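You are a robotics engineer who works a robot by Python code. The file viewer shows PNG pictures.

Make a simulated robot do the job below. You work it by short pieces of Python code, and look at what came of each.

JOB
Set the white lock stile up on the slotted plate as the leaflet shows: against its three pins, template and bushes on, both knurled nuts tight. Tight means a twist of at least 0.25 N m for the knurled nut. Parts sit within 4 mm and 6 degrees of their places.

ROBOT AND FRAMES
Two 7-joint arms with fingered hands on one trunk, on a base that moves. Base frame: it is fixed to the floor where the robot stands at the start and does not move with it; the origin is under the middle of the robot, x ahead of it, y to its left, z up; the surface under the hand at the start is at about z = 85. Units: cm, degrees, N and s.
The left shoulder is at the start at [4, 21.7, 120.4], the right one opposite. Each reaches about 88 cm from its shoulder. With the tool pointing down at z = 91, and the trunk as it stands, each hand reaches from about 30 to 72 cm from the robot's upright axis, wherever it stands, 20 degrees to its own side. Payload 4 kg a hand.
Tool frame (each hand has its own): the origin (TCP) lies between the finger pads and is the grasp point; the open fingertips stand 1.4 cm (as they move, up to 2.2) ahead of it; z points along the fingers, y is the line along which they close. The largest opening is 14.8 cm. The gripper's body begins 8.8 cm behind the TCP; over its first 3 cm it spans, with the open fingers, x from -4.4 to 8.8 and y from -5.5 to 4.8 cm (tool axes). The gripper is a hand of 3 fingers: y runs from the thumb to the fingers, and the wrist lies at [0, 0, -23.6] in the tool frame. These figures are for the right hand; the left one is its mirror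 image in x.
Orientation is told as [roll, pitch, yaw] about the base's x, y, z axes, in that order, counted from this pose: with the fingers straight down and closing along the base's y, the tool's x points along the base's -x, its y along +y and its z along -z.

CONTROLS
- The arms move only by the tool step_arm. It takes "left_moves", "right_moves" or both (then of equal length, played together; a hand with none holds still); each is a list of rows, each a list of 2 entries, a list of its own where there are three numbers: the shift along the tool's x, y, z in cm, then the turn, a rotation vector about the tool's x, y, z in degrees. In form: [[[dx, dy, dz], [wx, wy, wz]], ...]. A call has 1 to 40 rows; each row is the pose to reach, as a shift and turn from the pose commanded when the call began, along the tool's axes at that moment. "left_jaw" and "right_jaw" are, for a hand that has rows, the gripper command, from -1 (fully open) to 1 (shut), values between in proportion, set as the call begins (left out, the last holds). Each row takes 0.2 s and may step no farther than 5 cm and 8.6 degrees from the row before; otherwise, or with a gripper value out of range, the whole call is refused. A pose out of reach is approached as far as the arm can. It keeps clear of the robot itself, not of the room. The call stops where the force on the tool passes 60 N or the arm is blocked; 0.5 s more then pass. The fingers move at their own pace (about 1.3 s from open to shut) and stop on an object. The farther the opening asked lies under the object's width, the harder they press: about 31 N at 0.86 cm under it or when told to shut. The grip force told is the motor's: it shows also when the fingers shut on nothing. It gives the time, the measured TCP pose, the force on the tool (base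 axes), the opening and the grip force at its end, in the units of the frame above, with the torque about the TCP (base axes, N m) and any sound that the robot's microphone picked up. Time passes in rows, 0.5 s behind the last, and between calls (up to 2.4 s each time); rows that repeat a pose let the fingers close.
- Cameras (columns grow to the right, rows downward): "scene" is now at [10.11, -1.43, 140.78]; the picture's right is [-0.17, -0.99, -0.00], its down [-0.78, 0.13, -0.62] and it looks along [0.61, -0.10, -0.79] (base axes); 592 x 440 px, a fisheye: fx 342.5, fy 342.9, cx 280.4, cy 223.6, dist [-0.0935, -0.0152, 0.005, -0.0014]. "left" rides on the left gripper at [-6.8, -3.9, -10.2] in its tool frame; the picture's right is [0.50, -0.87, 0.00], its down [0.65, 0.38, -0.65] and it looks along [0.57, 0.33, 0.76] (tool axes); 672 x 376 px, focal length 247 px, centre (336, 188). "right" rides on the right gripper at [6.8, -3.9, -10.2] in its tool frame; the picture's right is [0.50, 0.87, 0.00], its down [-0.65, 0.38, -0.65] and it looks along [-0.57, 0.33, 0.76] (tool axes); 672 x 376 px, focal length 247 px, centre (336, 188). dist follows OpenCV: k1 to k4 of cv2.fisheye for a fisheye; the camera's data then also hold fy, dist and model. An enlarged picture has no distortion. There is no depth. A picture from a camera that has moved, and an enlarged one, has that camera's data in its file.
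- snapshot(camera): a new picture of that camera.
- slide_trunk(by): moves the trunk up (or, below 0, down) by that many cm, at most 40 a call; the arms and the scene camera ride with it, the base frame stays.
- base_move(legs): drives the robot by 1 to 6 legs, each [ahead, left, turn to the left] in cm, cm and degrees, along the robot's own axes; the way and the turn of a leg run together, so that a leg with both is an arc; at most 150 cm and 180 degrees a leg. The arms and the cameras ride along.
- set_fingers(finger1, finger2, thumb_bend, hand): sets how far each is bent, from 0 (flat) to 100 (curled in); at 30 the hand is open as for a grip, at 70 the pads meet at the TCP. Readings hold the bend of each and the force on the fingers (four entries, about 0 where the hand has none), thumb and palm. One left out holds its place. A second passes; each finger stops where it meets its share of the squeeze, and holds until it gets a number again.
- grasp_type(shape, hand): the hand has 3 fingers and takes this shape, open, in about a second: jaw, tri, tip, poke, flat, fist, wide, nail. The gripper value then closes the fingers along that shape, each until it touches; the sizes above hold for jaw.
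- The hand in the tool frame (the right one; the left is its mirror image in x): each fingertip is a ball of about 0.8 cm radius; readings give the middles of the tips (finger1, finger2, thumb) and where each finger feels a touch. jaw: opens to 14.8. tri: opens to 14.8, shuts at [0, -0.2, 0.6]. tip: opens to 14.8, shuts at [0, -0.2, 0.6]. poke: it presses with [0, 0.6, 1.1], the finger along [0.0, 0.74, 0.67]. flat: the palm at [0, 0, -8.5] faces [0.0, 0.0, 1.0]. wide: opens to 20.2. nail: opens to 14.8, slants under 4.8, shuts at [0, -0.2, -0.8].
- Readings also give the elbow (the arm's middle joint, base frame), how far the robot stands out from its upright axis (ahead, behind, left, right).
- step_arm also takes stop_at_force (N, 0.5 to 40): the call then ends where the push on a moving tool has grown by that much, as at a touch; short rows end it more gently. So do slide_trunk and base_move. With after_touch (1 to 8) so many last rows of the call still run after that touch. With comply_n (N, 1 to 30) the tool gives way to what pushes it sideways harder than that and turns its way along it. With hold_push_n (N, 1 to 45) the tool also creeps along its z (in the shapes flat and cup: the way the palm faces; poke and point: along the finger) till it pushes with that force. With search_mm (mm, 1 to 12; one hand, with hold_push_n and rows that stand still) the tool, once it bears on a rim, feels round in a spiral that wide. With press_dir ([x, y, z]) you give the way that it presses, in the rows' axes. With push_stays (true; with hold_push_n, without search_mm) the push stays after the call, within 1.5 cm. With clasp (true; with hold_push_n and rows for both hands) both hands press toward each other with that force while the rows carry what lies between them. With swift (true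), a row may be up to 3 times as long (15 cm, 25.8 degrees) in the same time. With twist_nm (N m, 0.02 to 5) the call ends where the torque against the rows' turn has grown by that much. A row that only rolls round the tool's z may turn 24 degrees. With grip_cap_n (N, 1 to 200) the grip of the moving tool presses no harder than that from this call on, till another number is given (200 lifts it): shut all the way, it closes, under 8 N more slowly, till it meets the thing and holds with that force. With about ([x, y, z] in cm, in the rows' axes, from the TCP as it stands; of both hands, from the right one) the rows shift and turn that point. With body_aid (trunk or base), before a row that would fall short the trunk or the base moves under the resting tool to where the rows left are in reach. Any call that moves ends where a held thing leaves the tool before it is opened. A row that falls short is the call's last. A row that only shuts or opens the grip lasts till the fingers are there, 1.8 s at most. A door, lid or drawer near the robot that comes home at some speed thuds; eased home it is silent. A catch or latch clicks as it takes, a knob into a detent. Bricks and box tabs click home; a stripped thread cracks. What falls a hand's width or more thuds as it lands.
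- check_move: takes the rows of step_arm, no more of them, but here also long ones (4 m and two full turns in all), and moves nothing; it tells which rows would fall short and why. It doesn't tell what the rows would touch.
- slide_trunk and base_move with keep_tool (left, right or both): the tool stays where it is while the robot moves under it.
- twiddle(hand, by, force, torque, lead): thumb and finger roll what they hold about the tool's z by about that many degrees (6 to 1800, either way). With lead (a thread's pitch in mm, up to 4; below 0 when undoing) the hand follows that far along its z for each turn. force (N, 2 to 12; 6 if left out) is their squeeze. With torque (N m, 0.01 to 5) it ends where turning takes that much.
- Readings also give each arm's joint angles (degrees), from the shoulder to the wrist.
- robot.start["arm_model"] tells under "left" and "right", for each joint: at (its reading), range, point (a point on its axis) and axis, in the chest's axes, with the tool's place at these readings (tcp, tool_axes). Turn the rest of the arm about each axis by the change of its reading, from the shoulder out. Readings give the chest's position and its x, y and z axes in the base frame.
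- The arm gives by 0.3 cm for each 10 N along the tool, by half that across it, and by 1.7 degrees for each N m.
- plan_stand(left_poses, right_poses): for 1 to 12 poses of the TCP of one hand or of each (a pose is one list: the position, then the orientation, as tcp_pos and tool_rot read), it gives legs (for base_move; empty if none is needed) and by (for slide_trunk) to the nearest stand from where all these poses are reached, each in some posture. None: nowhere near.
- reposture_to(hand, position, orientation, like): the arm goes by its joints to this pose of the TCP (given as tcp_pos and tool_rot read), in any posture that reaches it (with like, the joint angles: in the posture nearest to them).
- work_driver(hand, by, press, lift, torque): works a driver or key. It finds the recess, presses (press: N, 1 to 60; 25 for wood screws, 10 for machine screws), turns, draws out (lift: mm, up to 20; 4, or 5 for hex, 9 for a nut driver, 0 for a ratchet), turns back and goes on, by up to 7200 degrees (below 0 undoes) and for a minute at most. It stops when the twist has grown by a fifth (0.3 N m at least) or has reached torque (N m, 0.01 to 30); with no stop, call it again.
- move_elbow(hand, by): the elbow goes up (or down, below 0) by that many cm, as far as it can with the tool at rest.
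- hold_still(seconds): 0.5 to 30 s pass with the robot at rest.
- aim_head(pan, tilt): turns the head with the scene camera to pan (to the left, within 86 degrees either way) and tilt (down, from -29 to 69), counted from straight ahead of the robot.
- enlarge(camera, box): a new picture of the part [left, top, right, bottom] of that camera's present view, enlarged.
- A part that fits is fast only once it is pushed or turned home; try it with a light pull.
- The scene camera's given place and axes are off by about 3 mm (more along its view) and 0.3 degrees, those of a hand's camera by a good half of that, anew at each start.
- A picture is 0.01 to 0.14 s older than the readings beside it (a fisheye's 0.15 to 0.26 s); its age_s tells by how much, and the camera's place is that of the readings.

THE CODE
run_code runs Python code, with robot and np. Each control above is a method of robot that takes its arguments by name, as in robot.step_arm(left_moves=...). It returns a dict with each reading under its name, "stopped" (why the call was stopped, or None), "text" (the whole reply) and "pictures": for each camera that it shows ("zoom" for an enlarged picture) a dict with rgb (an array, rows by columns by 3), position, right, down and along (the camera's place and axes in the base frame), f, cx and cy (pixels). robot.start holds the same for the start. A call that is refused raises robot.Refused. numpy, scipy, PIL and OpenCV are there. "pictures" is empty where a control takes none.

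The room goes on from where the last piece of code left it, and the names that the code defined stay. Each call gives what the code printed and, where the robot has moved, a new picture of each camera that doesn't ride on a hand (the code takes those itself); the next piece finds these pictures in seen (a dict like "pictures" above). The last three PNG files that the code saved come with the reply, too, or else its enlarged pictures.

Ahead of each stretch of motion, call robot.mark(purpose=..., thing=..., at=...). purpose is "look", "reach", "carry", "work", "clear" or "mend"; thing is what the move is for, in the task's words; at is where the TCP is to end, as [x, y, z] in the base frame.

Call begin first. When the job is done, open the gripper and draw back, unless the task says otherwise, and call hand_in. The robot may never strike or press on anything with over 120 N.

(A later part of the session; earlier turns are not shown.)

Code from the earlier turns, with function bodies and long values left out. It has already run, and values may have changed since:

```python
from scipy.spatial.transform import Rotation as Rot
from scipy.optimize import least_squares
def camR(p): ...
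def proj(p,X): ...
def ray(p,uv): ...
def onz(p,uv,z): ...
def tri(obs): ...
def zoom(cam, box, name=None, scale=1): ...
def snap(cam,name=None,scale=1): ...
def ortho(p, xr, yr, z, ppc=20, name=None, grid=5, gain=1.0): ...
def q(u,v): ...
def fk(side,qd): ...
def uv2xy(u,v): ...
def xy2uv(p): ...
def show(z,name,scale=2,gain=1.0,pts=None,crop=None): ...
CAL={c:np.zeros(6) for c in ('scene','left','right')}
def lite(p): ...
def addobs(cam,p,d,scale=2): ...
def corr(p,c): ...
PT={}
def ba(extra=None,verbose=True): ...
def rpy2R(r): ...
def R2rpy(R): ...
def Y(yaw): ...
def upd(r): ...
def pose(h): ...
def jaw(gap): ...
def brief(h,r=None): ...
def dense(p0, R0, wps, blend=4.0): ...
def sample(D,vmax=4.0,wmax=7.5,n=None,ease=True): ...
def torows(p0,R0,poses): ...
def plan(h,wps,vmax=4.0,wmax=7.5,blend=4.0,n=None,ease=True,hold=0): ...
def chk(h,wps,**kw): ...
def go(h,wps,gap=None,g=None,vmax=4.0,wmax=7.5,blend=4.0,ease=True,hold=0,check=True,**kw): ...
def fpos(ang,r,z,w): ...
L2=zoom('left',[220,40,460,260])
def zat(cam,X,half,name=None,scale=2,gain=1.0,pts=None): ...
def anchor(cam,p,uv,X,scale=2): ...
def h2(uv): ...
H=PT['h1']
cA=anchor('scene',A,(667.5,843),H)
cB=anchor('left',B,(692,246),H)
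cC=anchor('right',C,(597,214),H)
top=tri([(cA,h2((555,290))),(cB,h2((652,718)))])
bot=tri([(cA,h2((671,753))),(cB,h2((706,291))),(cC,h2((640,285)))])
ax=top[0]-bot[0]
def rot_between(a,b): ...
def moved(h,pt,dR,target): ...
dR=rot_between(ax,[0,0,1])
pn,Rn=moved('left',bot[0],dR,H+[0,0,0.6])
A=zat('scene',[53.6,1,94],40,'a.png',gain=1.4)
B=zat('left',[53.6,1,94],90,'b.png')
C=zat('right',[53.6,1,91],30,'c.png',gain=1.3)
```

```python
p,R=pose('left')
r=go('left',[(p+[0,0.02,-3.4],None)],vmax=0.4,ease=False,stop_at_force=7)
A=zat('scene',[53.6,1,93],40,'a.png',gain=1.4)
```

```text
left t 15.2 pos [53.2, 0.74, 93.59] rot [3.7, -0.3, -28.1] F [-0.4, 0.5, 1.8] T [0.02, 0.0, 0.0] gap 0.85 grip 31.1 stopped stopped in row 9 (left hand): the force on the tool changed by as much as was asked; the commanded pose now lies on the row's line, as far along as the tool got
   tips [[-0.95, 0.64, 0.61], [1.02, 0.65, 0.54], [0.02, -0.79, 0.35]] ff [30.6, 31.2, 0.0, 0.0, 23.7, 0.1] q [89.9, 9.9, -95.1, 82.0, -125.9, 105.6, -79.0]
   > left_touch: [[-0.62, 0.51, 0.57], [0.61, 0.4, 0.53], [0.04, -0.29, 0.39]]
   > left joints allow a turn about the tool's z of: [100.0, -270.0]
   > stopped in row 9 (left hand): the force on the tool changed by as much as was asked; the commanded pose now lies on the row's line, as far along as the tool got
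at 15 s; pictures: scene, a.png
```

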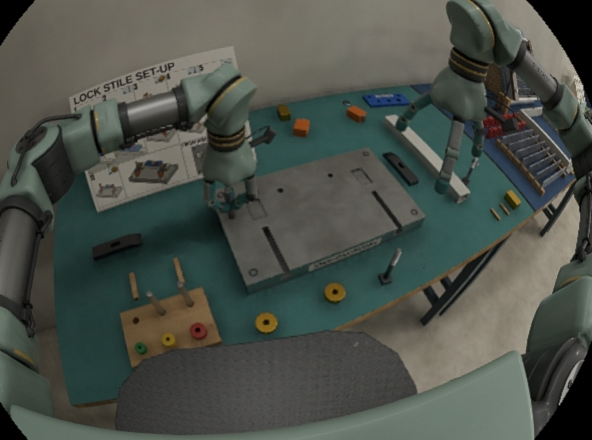

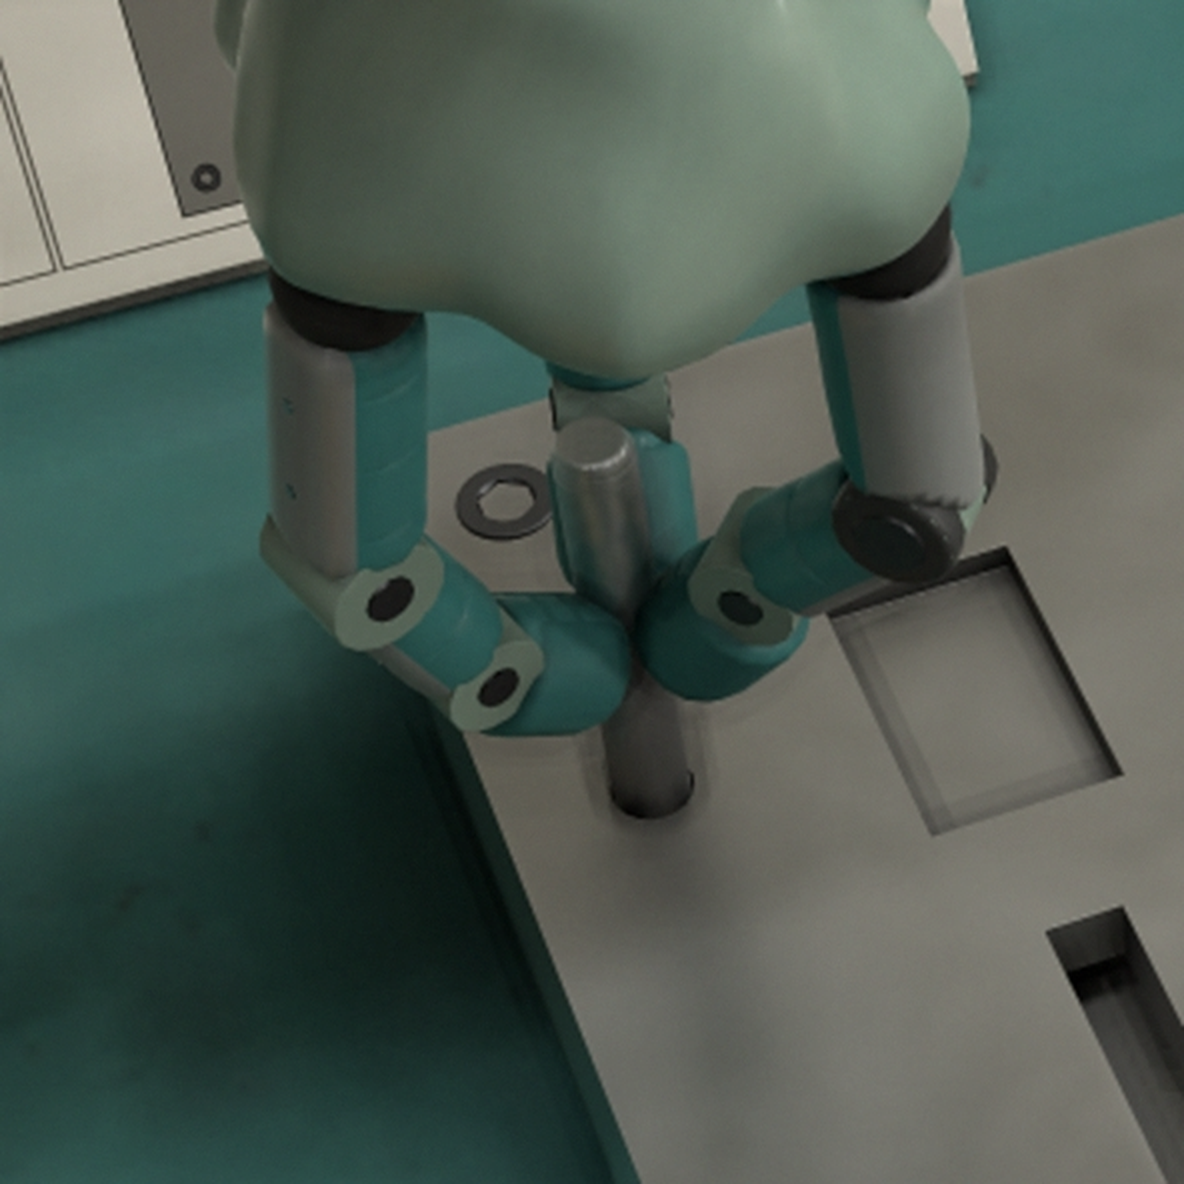

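```python
def go(h,wps,gap=None,g=None,vmax=4.0,wmax=7.5,blend=4.0,ease=True,hold=0,pre=0,check=True,**kw):
    rows=[[[0,0,0],[0,0,0]]]*pre+(plan(h,wps,vmax,wmax,blend,None,ease,hold) if wps else [])
    if check and wps:
        t=robot.check_move(**{h+'_moves':rows})['text']
        if 'fall short' in t: raise RuntimeError(t)
    a={h+'_moves':rows}
    if gap is not None: a[h+'_jaw']=jaw(gap)
    if g is not None: a[h+'_jaw']=g
    r=upd(robot.step_arm(**a,**kw)); brief(h,r); return r
robot.mark(purpose="clear",thing="first pin",at=[38,40,108])
p,R=pose('left')
r=go('left',[(p+[0,0,8],None),([38,40,108],Y(-10))],gap=3.5,pre=2,blend=3)
P1=PT['p1t']; print(P1,PT['p2t'])
Rg=Y(35); off=Rg@np.array([0,0.3,0])
robot.mark(purpose="reach",thing="second pin",at=[P1[0],P1[1],92.1])
r=go('right',[([P1[0]-off[0],P1[1]-off[1],103],Rg),([P1[0]-off[0],P1[1]-off[1],97.5],None)],gap=3.4)
A=zat('scene',[53.6,1,93],40,'a.png',gain=1.4)
B=zat('right',[36.5,10,91],130,'b.png')
```

```text
left t 20.7 pos [38.03, 40.16, 107.76] rot [0.1, -0.2, -10.1] F [0.4, 0.5, -1.0] T [-0.01, -0.01, -0.01] gap 3.64 grip 0.1 stopped None
   tips [[-2.23, 1.27, 0.6], [2.24, 1.32, 0.42], [-0.01, -2.48, 0.63]] ff [0.0, 0.0, 0.0, 0.0, 0.0, 0.0] q [115.0, 74.7, -97.8, 116.0, -122.1, 126.8, -102.9]
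   > left joints allow a turn about the tool's z of: [70.0, -300.0]
[36.407 10.059 94.84 ] [35.123 15.416 94.824]
right t 25.0 pos [36.7, 9.86, 97.85] rot [0.1, 0.1, 34.8] F [0.0, -0.8, 0.9] T [0.03, -0.01, -0.02] gap 3.28 grip 0.0 stopped None
   tips [[2.12, 1.2, 0.58], [-2.09, 1.2, 0.59], [-0.06, -2.51, 0.62]] ff [0.0, 0.0, 0.0, 0.1, 0.0, 0.0] q [84.5, -1.4, -81.7, 104.2, -136.3, 123.5, 117.2]
   > right joints allow a turn about the tool's z of: [70.0, -300.0]
at 25 s; pictures: scene, a.png, b.png
```

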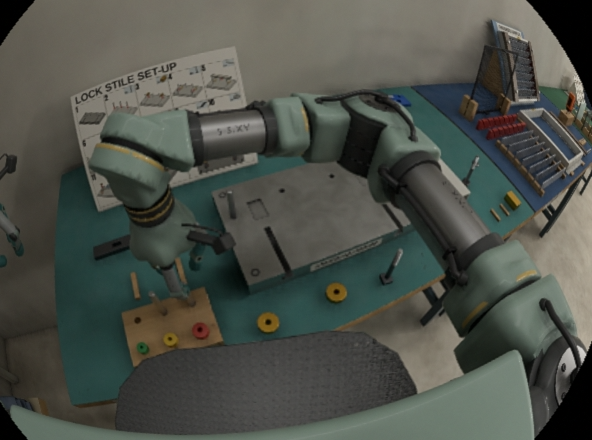

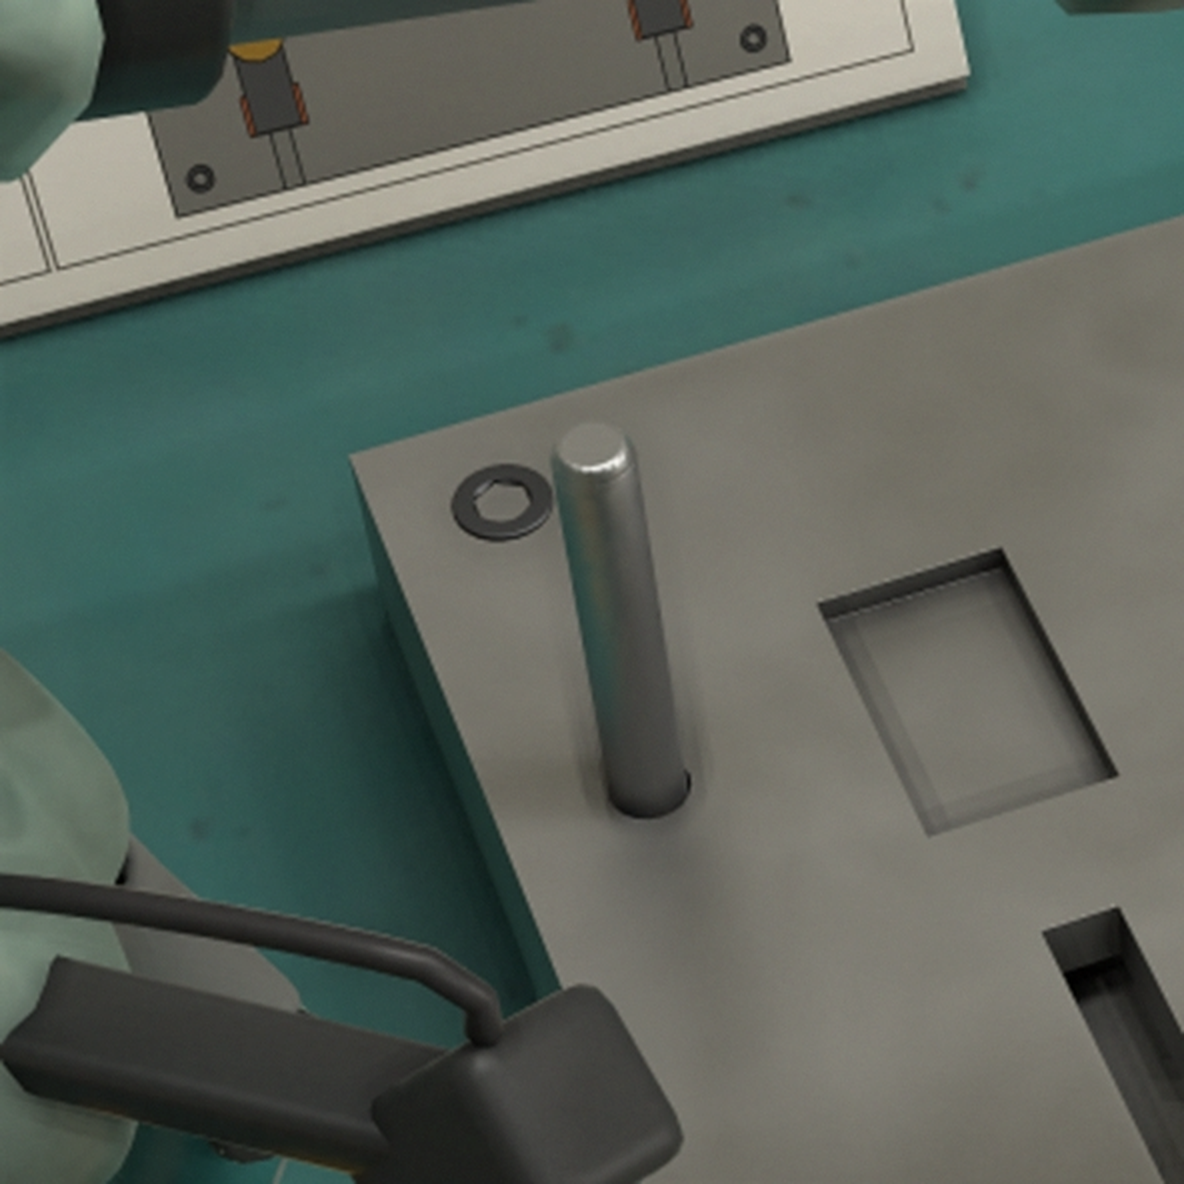

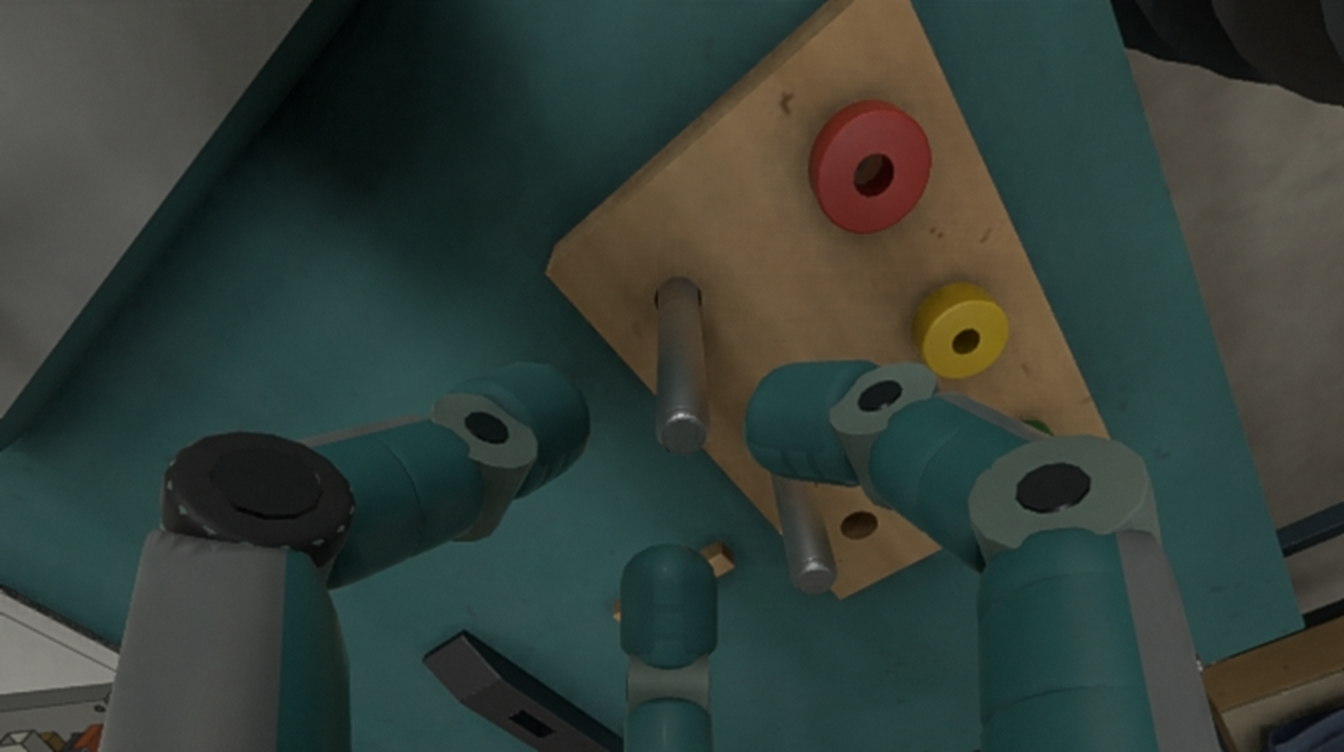

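```python
addobs('right',B,dict(p1t=(684,433),p2t=(816,576),bR=(873.5,175),bY=(966,341),wFR=(546,273),wFL=(841,599),knot=(786,102),p3b=(859,525),p1b=(679,299)))
ba()
P1=PT['p1t']; print(P1,PT['p2t'],PT['h2'],PT['h3'])
r=go('right',[([P1[0]-off[0],P1[1]-off[1],95.5],Rg),([P1[0]-off[0],P1[1]-off[1],92.1],None)],vmax=2,blend=1)
B0=zoom('right',[220,40,460,260]); show(B0,'a.png')
r=go('right',[],g=1.0,pre=2)
B1=zoom('right',[220,40,460,260]); show(B1,'b.png')
```

```text
rms 0.02922632649987802 worst [('right', 'p2t', np.float64(0.093)), ('right', 'cFL', np.float64(0.093)), ('left', 'knot', np.float64(0.069)), ('left', 'cFL', np.float64(0.068))]
scene [ 0.067 -0.274 -0.541  0.018 -0.031 -0.192]
left [ 0.088 -0.025  0.568 -0.022  0.156 -0.023]
right [-0.005 -0.07  -0.211  0.026 -0.251 -0.034]
[36.387 10.093 94.804] [35.109 15.443 94.768] [58.954 -9.773 88.973] [ 61.722 -21.473  88.979]
right t 26.3 pos [36.35, 9.82, 92.08] rot [-0.3, -0.1, 35.3] F [-0.1, 0.4, 0.1] T [-0.01, 0.0, -0.02] gap 3.28 grip 0.0 stopped None
   tips [[2.12, 1.2, 0.58], [-2.09, 1.2, 0.59], [-0.06, -2.51, 0.62]] ff [0.0, 0.0, 0.0, 0.0, 0.0, 0.0] q [78.8, -1.1, -86.5, 104.1, -140.7, 119.0, 118.6]
   > right joints allow a turn about the tool's z of: [70.0, -310.0]
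right t 28.5 pos [36.26, 9.63, 91.96] rot [-0.3, -0.1, 35.3] F [0.8, -2.0, 1.2] T [0.01, 0.0, 0.0] gap 0.0 grip 15.5 stopped stopped in row 2 (right hand): the held thing left the tool; the commanded pose is now the measured one
   tips [[0.82, 0.49, 0.73], [-1.1, 0.17, 0.71], [0.03, -0.51, 0.59]] ff [0.0, 0.0, 0.0, 0.0, 0.0, 0.0] q [78.8, -0.9, -86.5, 104.3, -140.8, 118.9, 118.7]
   > right_mean force: [0.1, -0.12, -0.1]
   > right joints allow a turn about the tool's z of: [70.0, -310.0]
   > stopped in row 2 (right hand): the held thing left the tool; the commanded pose is now the measured one
at 29 s; pictures: scene, a.png, b.png
```

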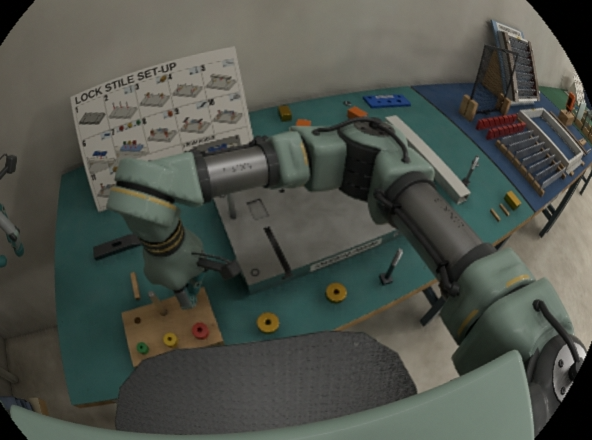

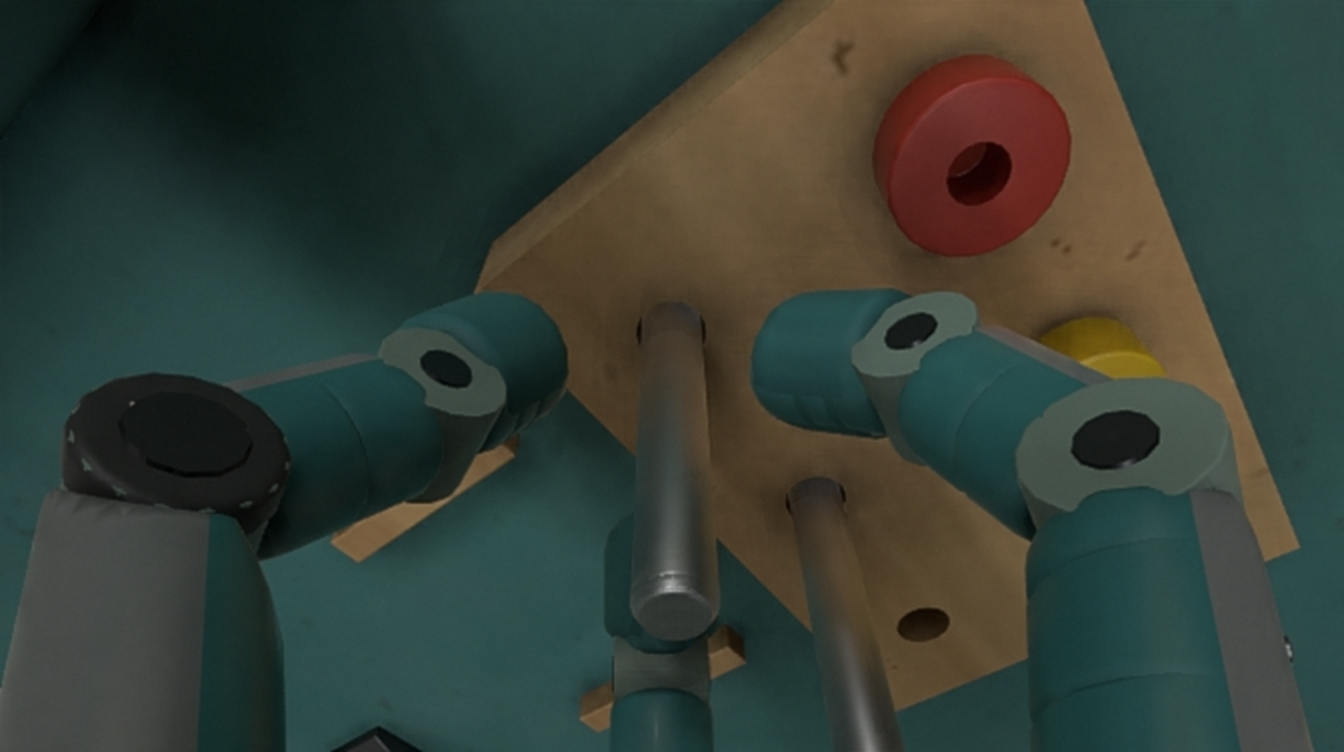

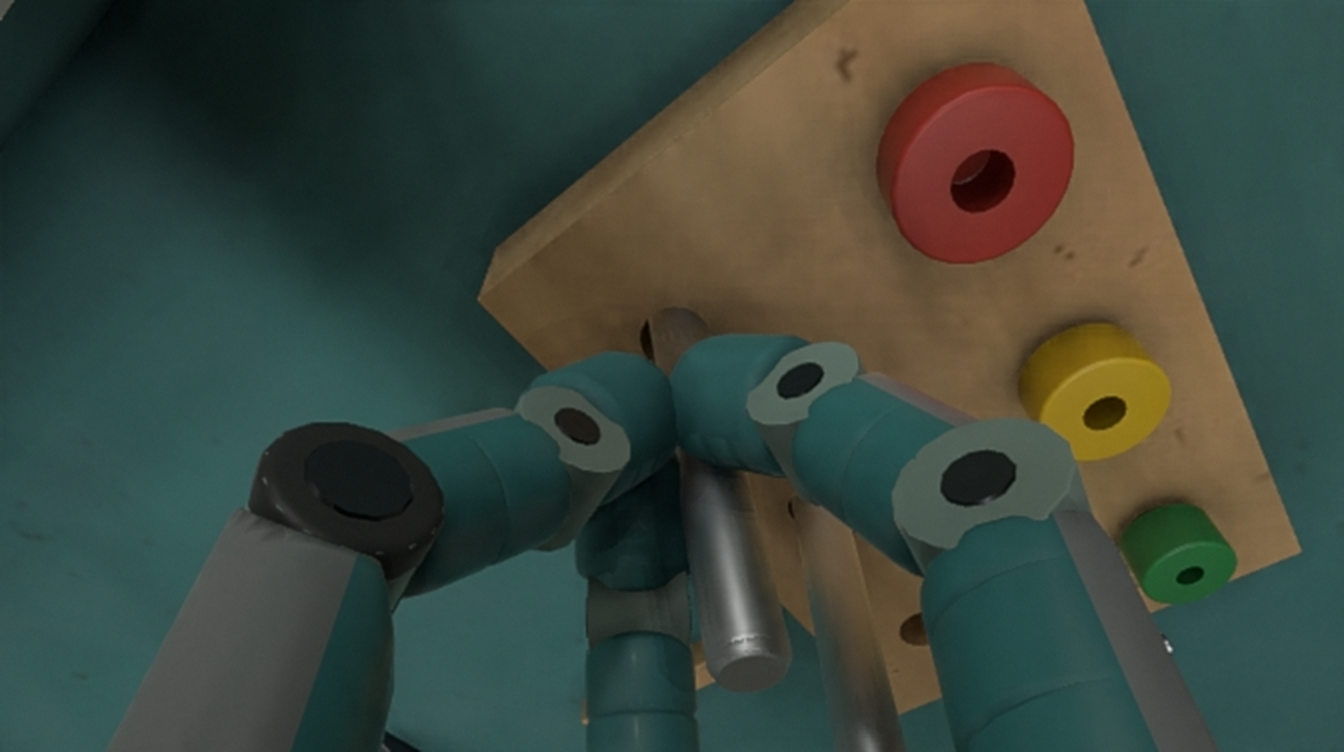

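```python
robot.mark(purpose="mend",thing="second pin",at=[36.3,10.3,92.0])
r=go('right',[],gap=3.6,pre=2)
B=zoom('right',[220,40,460,260]); show(B,'b.png')
A=zat('scene',[36,11,92],45,'a.png',gain=1.4)
C=zat('left',[36.4,10,92],40,'c.png')
```

```text
right t 29.7 pos [36.24, 9.61, 91.94] rot [-0.3, -0.1, 35.3] F [0.1, -1.1, -0.9] T [0.0, 0.01, 0.0] gap 3.61 grip 0.0 stopped None
   tips [[2.21, 1.33, 0.57], [-2.15, 1.33, 0.61], [-0.07, -2.49, 0.62]] ff [0.0, 0.0, 0.0, 0.0, 0.0, 0.1] q [78.8, -0.9, -86.5, 104.3, -140.8, 118.9, 118.7]
   > right_mean force: [0.07, 0.03, 0.23]
   > right joints allow a turn about the tool's z of: [70.0, -310.0]
at 30 s; pictures: scene, b.png, a.png, c.png
```

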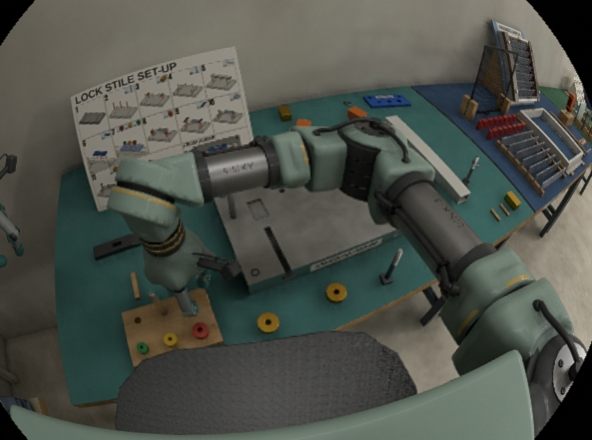

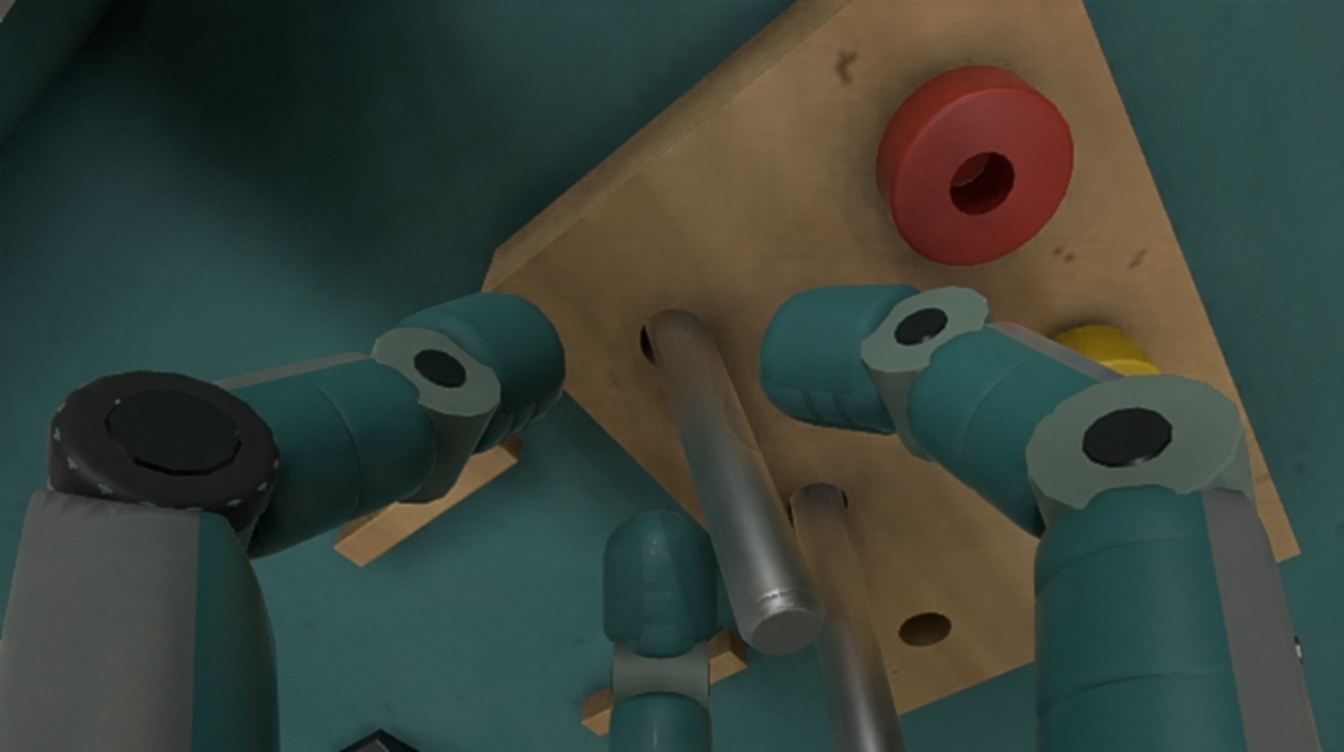

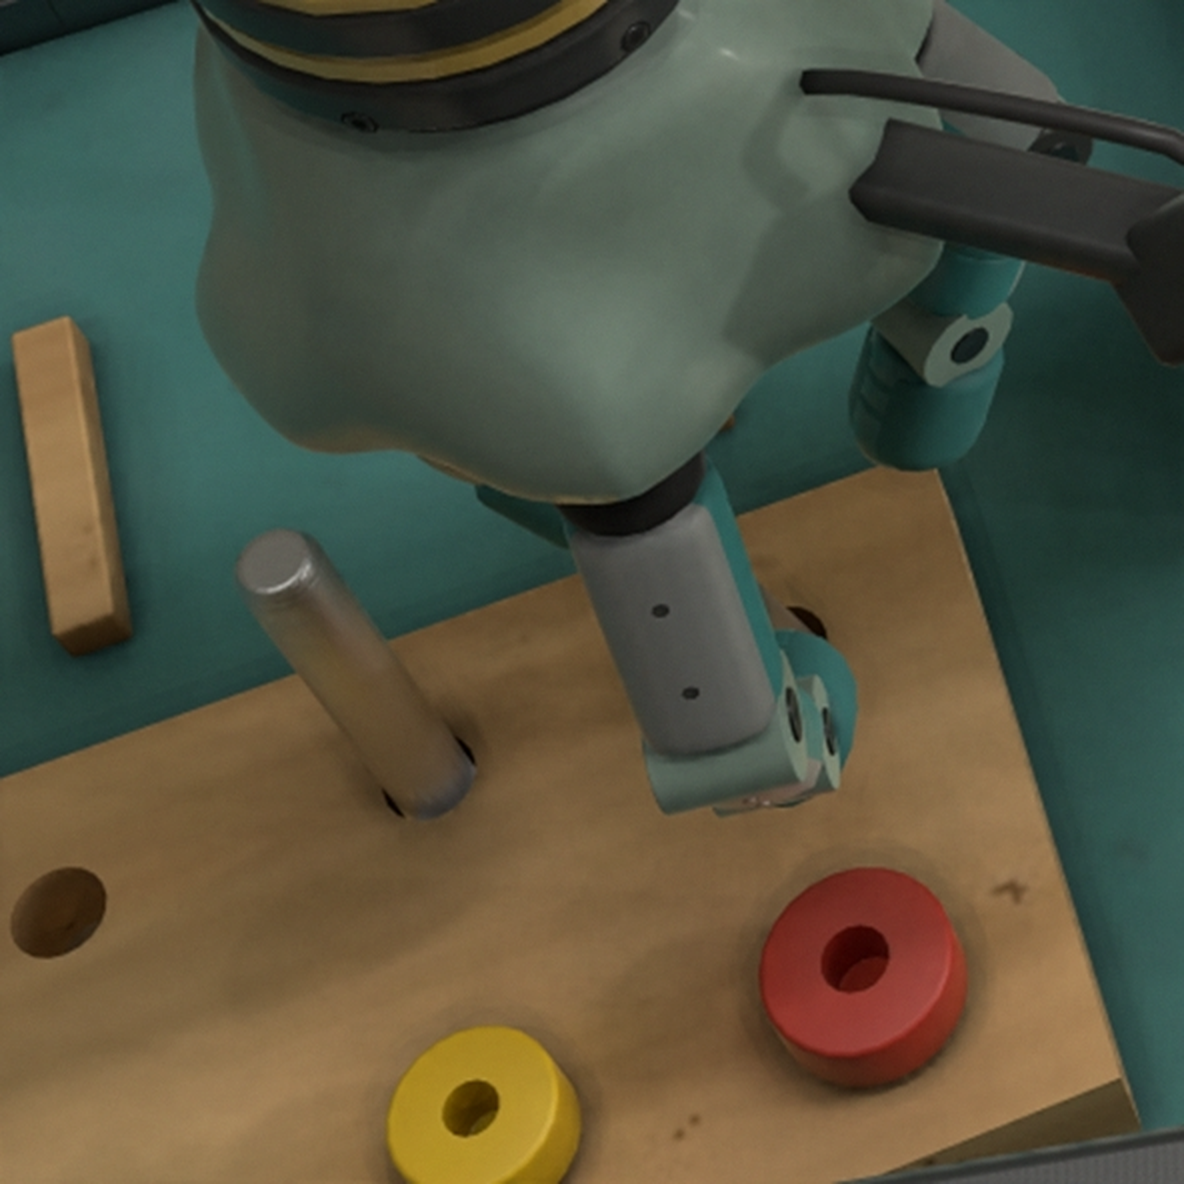

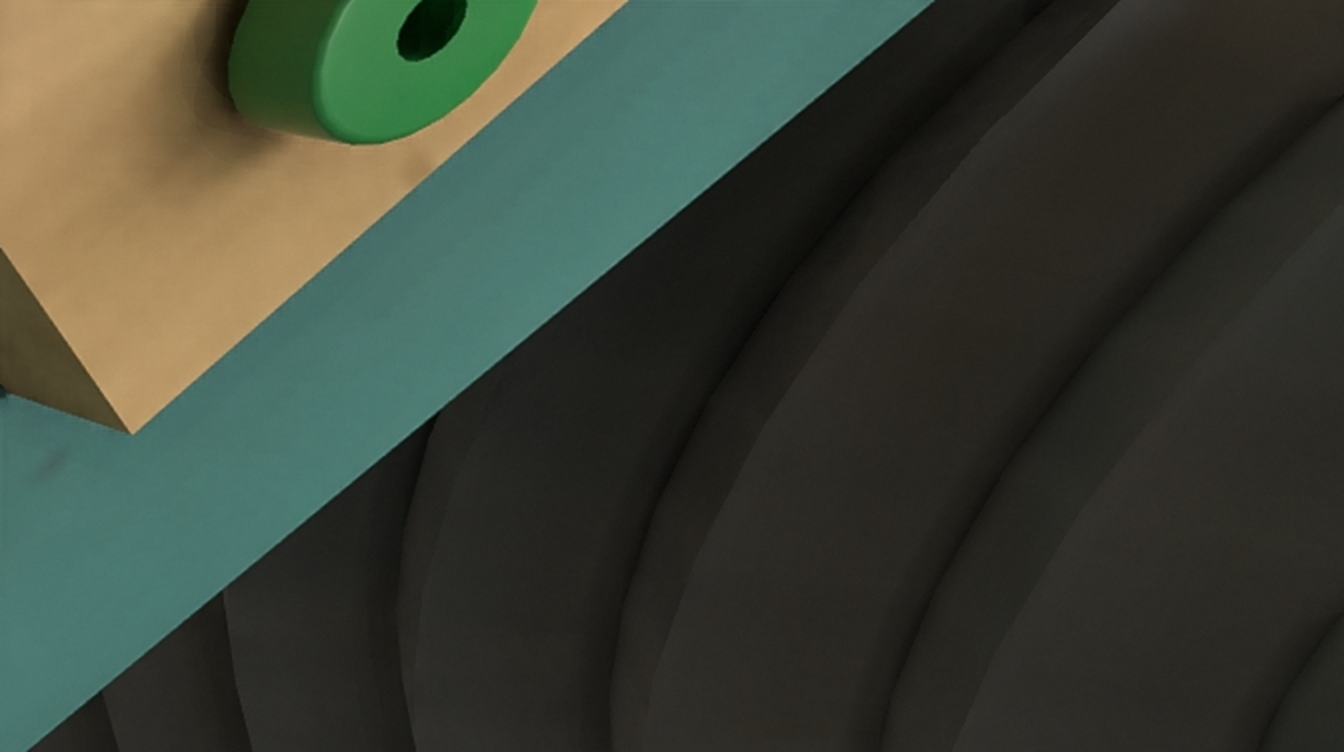

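```python
addobs('right',B0,dict(p1t=(674,615),bR=(979,174),knot=(843,56),p3b=(923,624),wNL=(1299,547),p1b=(671,331),p2b=(816,500)))
addobs('right',B,dict(bR=(982,183),knot=(846,65),p3b=(925,629),wNL=(1301,552),p2b=(819,504)))
addobs('scene',A,dict(bR=(855,958),bY=(470,1108),p2t=(277,562),p3b=(58,912),knot=(1012,890),wNR=(1121,1079)))
ba()
cB=corr(B,CAL['right'])
t=onz(cB,h2((783,630)),94.8); b=PT['p1b']; print(t,b,PT['p1t'])
piv=np.array([b[0],b[1],86.4]); g=piv+(t-piv)*(91.4-86.4)/(94.8-86.4); p,R=pose('right'); print(g,R.T@(g-p), np.degrees(np.arctan(np.linalg.norm((t-piv)[:2])/8.4)))
print('before grip',Y(35.3).T@(PT['p1t']-np.array([36.35,9.82,92.08])))
```

```text
rms 0.03671691776661846 worst [('right', 'cFL', np.float64(0.096)), ('right', 'p2t', np.float64(0.094)), ('right', 'p2b', np.float64(0.09)), ('right', 'wNL', np.float64(0.089))]
scene [ 0.045 -0.258 -0.55   0.037 -0.019 -0.184]
left [ 0.077 -0.013  0.558 -0.02   0.165 -0.004]
right [-0.042 -0.092 -0.195 -0.013 -0.195 -0.011]
[35.127 10.811 94.8  ] [36.406 10.125 87.351] [36.387 10.102 94.842]
[35.645 10.533 91.4  ] [-0.047  1.1    0.534] 9.796165871053953
before grip [-0.193  0.209 -2.762]
at 30 s; pictures: none, as the robot has not moved
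```

```python
axp=np.array([-1.15,0.62,7.45]); axp/=np.linalg.norm(axp)
Rn=rot_between([0,0,1],axp)@Y(27)
gp=np.array([35.67,10.53,91.45])
pn=gp-Rn@np.array([0,-0.05,0.6])
r=go('right',[(pn,Rn)],vmax=1,wmax=4)
r=go('right',[],gap=0.8,pre=2)
B=zoom('right',[220,40,460,260]); show(B,'b.png')
```

```text
right t 31.3 pos [35.63, 10.76, 92.1] rot [-8.4, -5.5, 27.6] F [0.4, -0.4, -0.5] T [0.0, 0.03, 0.01] gap 3.61 grip 0.1 stopped None
   tips [[2.21, 1.33, 0.57], [-2.15, 1.33, 0.61], [-0.07, -2.49, 0.62]] ff [0.0, 0.0, 0.0, 0.1, 0.1, 0.0] q [83.2, -6.7, -92.8, 105.8, -145.0, 121.0, 133.7]
   > right joints allow a turn about the tool's z of: [50.0, -330.0]
right t 33.1 pos [35.65, 10.78, 92.07] rot [-8.3, -5.4, 27.6] F [-0.6, -0.1, -0.5] T [-0.02, 0.01, -0.01] gap 1.19 grip 15.1 stopped None
   tips [[0.84, 0.64, 0.46], [-0.9, 0.48, 0.38], [0.03, -1.18, 0.52]] ff [14.4, 14.2, 0.0, 0.0, 15.3, 0.0] q [83.1, -6.7, -92.7, 105.8, -145.0, 121.0, 133.6]
   > right_mean force: [0.08, -0.1, -0.08]
   > right_touch: [[0.45, 0.32, 0.53], [-0.5, 0.17, 0.47], [0.0, -0.76, 0.58]]
   > right joints allow a turn about the tool's z of: [50.0, -330.0]
at 33 s; pictures: scene, b.png
```

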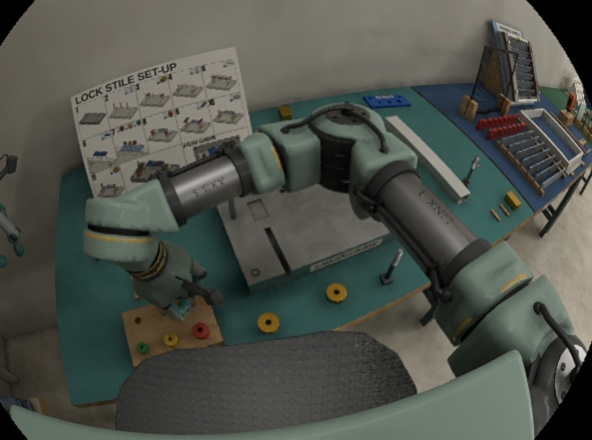

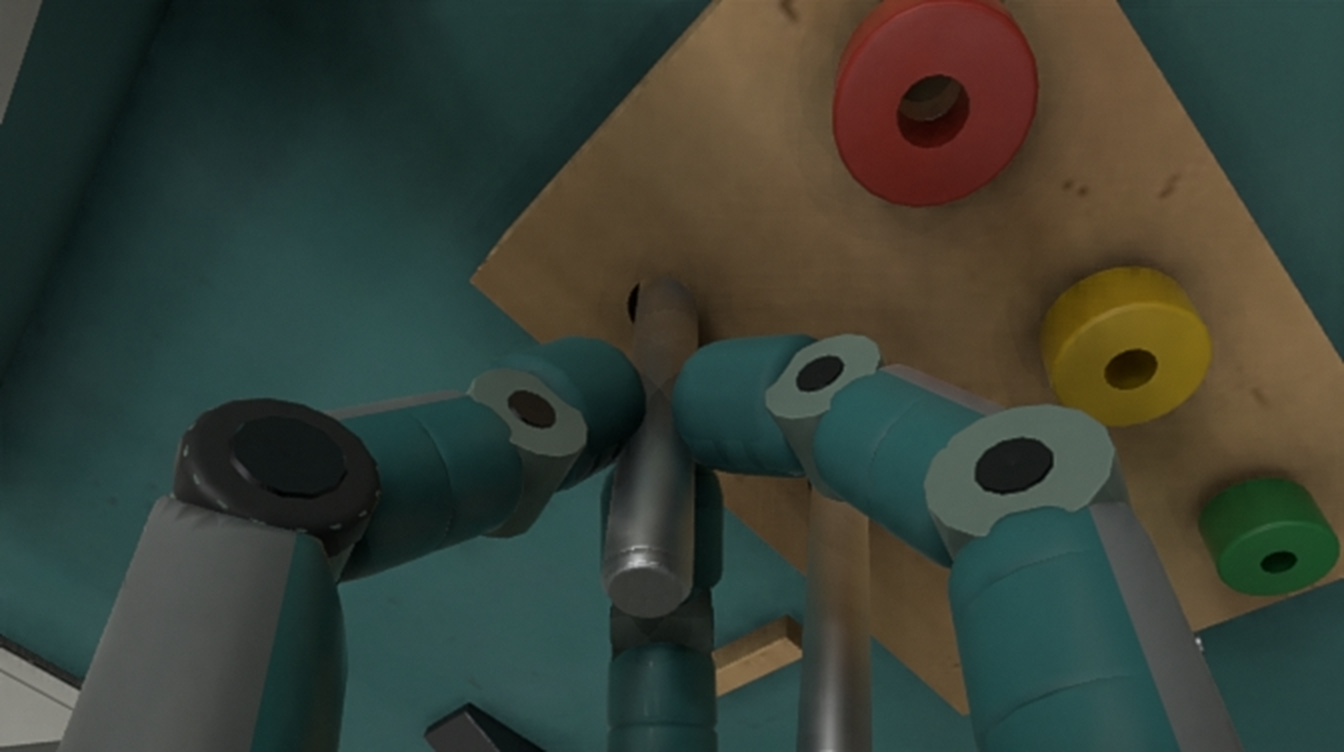

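```python
H=PT['h3']
robot.mark(purpose="carry",thing="second pin",at=[H[0],H[1],93.5])
p,R=pose('right')
r=go('right',[(p+axp*4.5,None),([37,7,100],Y(33)),([H[0],H[1],99.5],Y(50)),([H[0],H[1],96.8],None)],vmax=3.5,blend=2.5)
A=zat('scene',H+[0,0,5],40,'a.png',gain=1.4)
B=zat('right',H+[0,0,6],95,'b.png')
```

```text
right t 37.2 pos [61.69, -21.72, 96.82] rot [-0.1, -0.3, 49.9] F [0.1, 0.5, -0.3] T [0.0, 0.03, 0.0] gap 1.09 grip 11.8 stopped None
   tips [[1.02, 0.42, 0.47], [-0.91, 0.49, 0.58], [0.03, -1.18, 0.52]] ff [9.4, 9.0, 0.1, 0.0, 10.5, 0.0] q [92.6, 29.0, -94.4, 67.4, -120.4, 105.9, 44.9]
   > right_touch: [[0.51, 0.25, 0.49], [-0.53, 0.24, 0.55], [0.01, -0.78, 0.5]]
   > right joints allow a turn about the tool's z of: [150.0, -220.0]
at 37 s; pictures: scene, a.png, b.png
```

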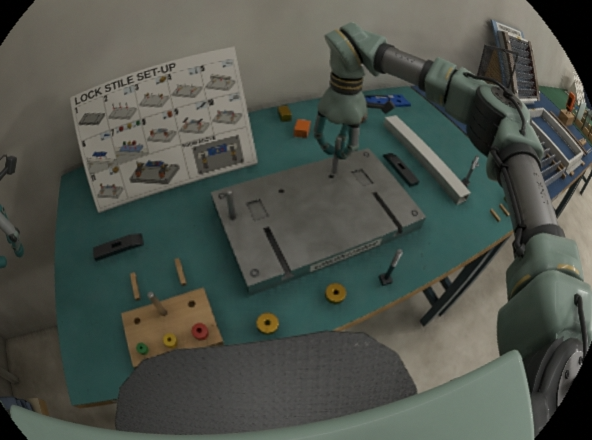

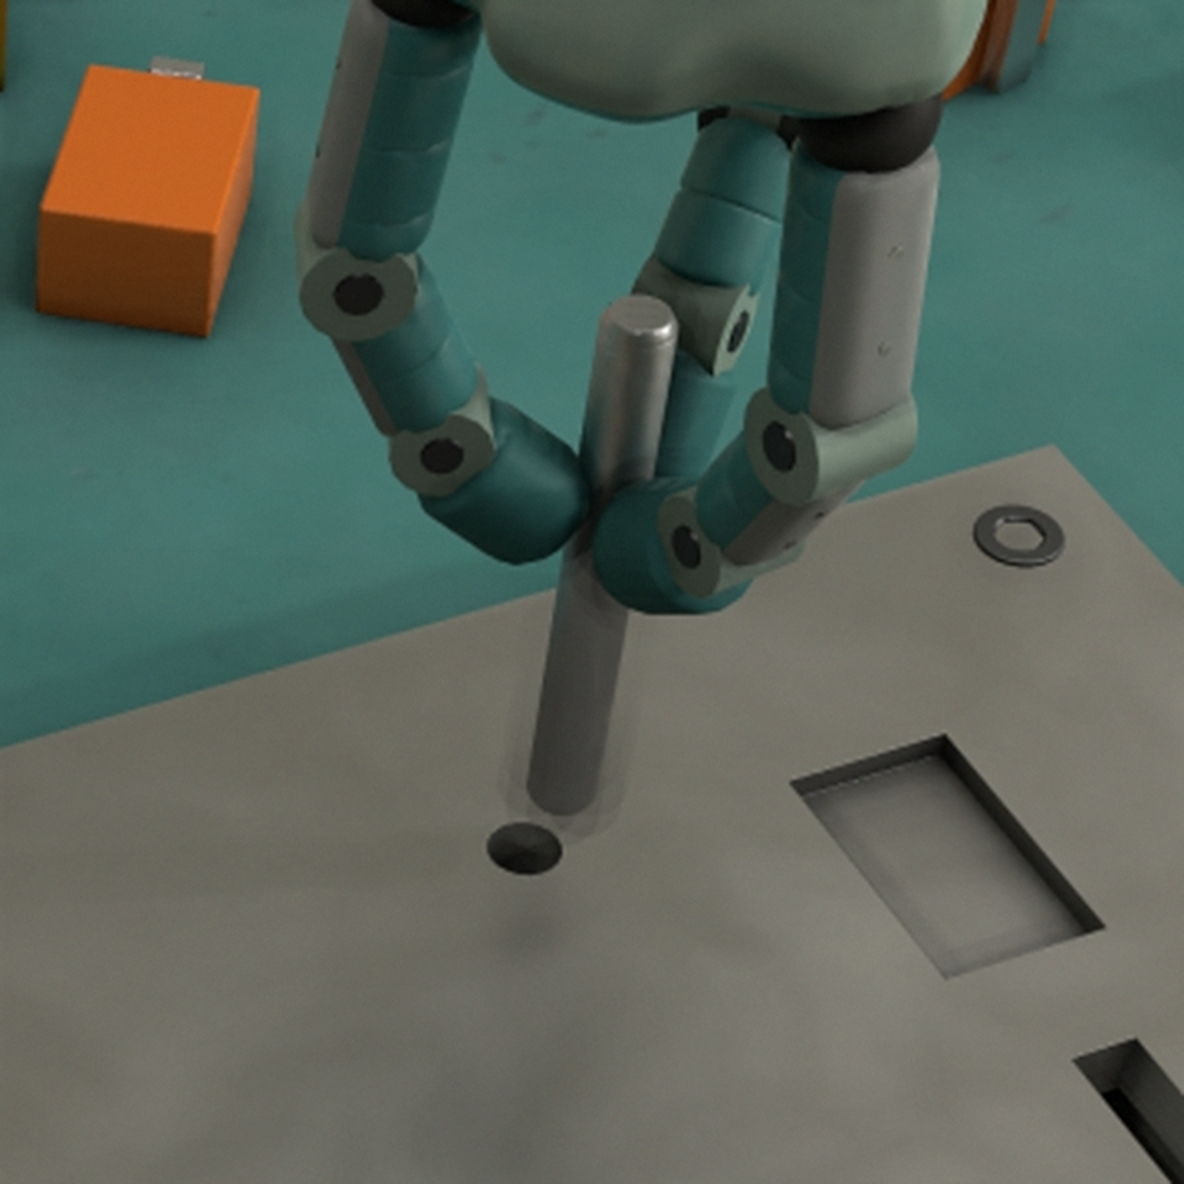

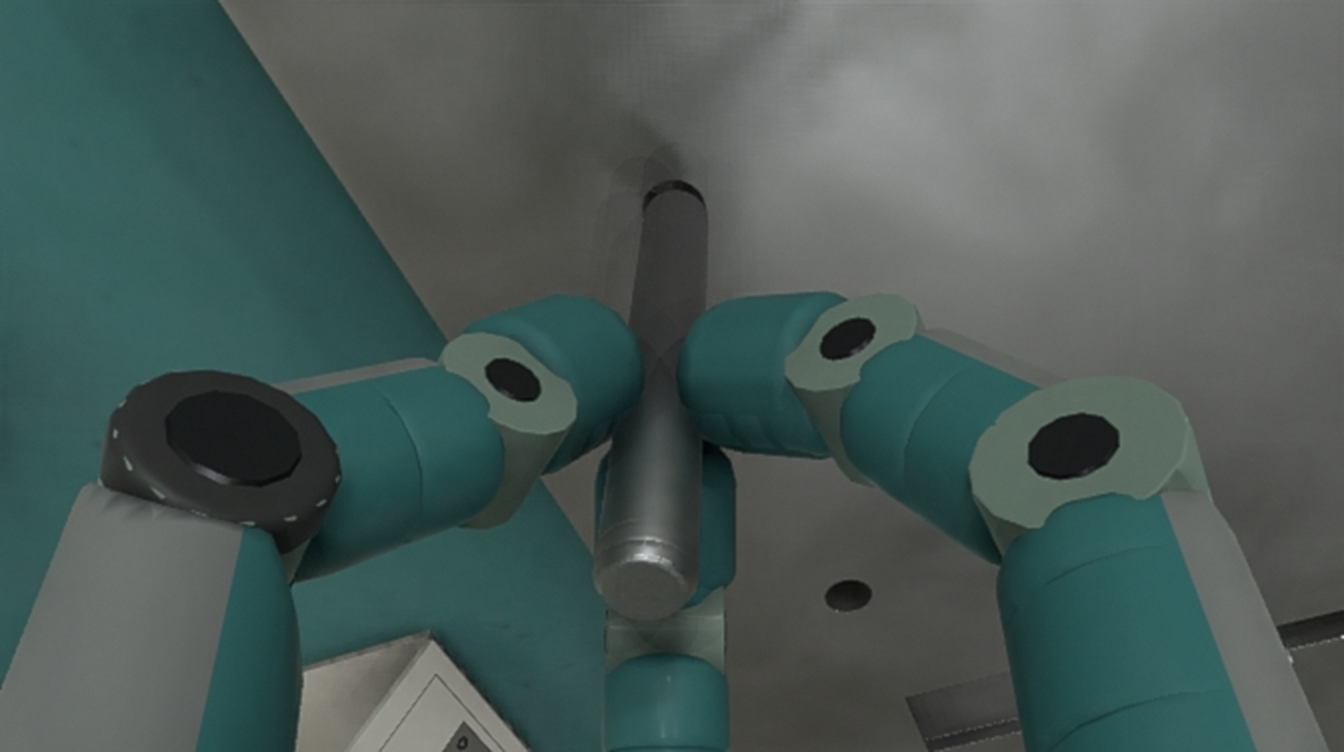

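```python
def circ(cam,p,uvs,z,r=None,scale=2):
    c=corr(p,CAL[cam]); P=np.array([onz(c,(u/scale,v/scale),z)[:2] for u,v in uvs])
    if r is None:
        s=least_squares(lambda x:np.linalg.norm(P-x[:2],axis=1)-x[2],[*P.mean(0),0.5]); print('  r',round(s.x[2],3),'res',np.abs(s.fun).max().round(3))
    else:
        s0=least_squares(lambda x:np.linalg.norm(P-x[:2],axis=1)-x[2],[*P.mean(0),r])
        s=least_squares(lambda x:np.linalg.norm(P-x[:2],axis=1)-r,s0.x[:2])
    return tuple(proj(c,[s.x[0],s.x[1],z])[0]*scale)
uh=circ('right',B,[(642,208),(649,190),(672,180),(697,188),(706,207)],89,0.64)
ub=circ('right',B,[(643,218),(655,196),(675,190),(697,198),(708,222)],90.4,0.6)
print(uh,ub)
addobs('scene',A,dict(h3=(524.5,848),sFR=(1019,535),cFR=(1055,444),pkR_FL=(789,782),pkR_FR=(945,734),pkR_NR=(1106,928),pkR_NL=(947,978),slR_L=(1072,1060),slR_R=(1136,1039)))
addobs('right',B,dict(h3=uh,h2=(848,596)))
ba(); H=PT['h3']
cA=anchor('scene',A,(524.5,848),H);cB=anchor('right',B,uh,H)
top=tri([(cA,h2((640,315))),(cB,h2((645,588)))]); bot=tri([(cA,h2((562,789))),(cB,h2(ub))])
print(H,top,bot); ax=top[0]-bot[0]; print(np.linalg.norm(ax),np.degrees(ax[:2]/ax[2]),bot[0]-H)
```

```text
(np.float64(673.9690636802486), np.float64(210.75970311099576)) (np.float64(675.2029741276358), np.float64(221.20993398290153))
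rms 0.037149425517428836 worst [('right', 'wNL', np.float64(0.1)), ('right', 'cFL', np.float64(0.1)), ('right', 'p2t', np.float64(0.088)), ('right', 'p2b', np.float64(0.083))]
scene [ 0.08  -0.241 -0.549  0.022 -0.067 -0.202]
left [ 0.117  0.011  0.595 -0.038  0.131 -0.048]
right [ 0.002 -0.115 -0.187 -0.042 -0.18  -0.046]
[ 61.671 -21.42   89.018] (array([ 61.94 , -21.94 ,  99.698]), [0.01, 0.01]) (array([ 61.571, -21.854,  90.404]), [0.009, 0.009])
9.30107663186668 [ 2.277 -0.53 ] [-0.1   -0.435  1.387]
at 37 s; pictures: none, as the robot has not moved
```

```python
dR=rot_between(ax,[0,0,1])
pn,Rn=moved('right',bot[0],dR,H+[0,0,0.55])
r=go('right',[(pn,Rn)],vmax=0.6,wmax=2); print(pn,R2rpy(Rn))
def ring(c,r,n=12,ax=None): 
    return np.array([[c[0]+r*np.cos(a),c[1]+r*np.sin(a),c[2]] for a in np.linspace(0,2*np.pi,n,endpoint=False)])
A=zat('scene',H+[0,0,2],20,'a.png',gain=1.4)
B=zat('right',H+[0,0,1],40,'b.png',gain=1.3)
```

```text
right t 38.4 pos [61.43, -21.27, 96.05] rot [-1.9, -1.2, 49.7] F [0.2, -0.1, -0.9] T [0.01, 0.0, -0.02] gap 1.13 grip 12.9 stopped None
   tips [[0.9, 0.45, 0.5], [-0.91, 0.49, 0.58], [0.03, -1.18, 0.52]] ff [10.0, 10.2, 0.0, 0.0, 11.6, 0.0] q [91.5, 29.8, -93.8, 71.2, -122.2, 103.7, 49.2]
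   > right_touch: [[0.52, 0.21, 0.47], [-0.58, 0.19, 0.52], [0.02, -0.7, 0.53]]
   > right joints allow a turn about the tool's z of: [140.0, -220.0]
[ 61.536 -21.226  95.981] [-2.183 -1.36  49.93 ]
at 38 s; pictures: scene, a.png, b.png
```

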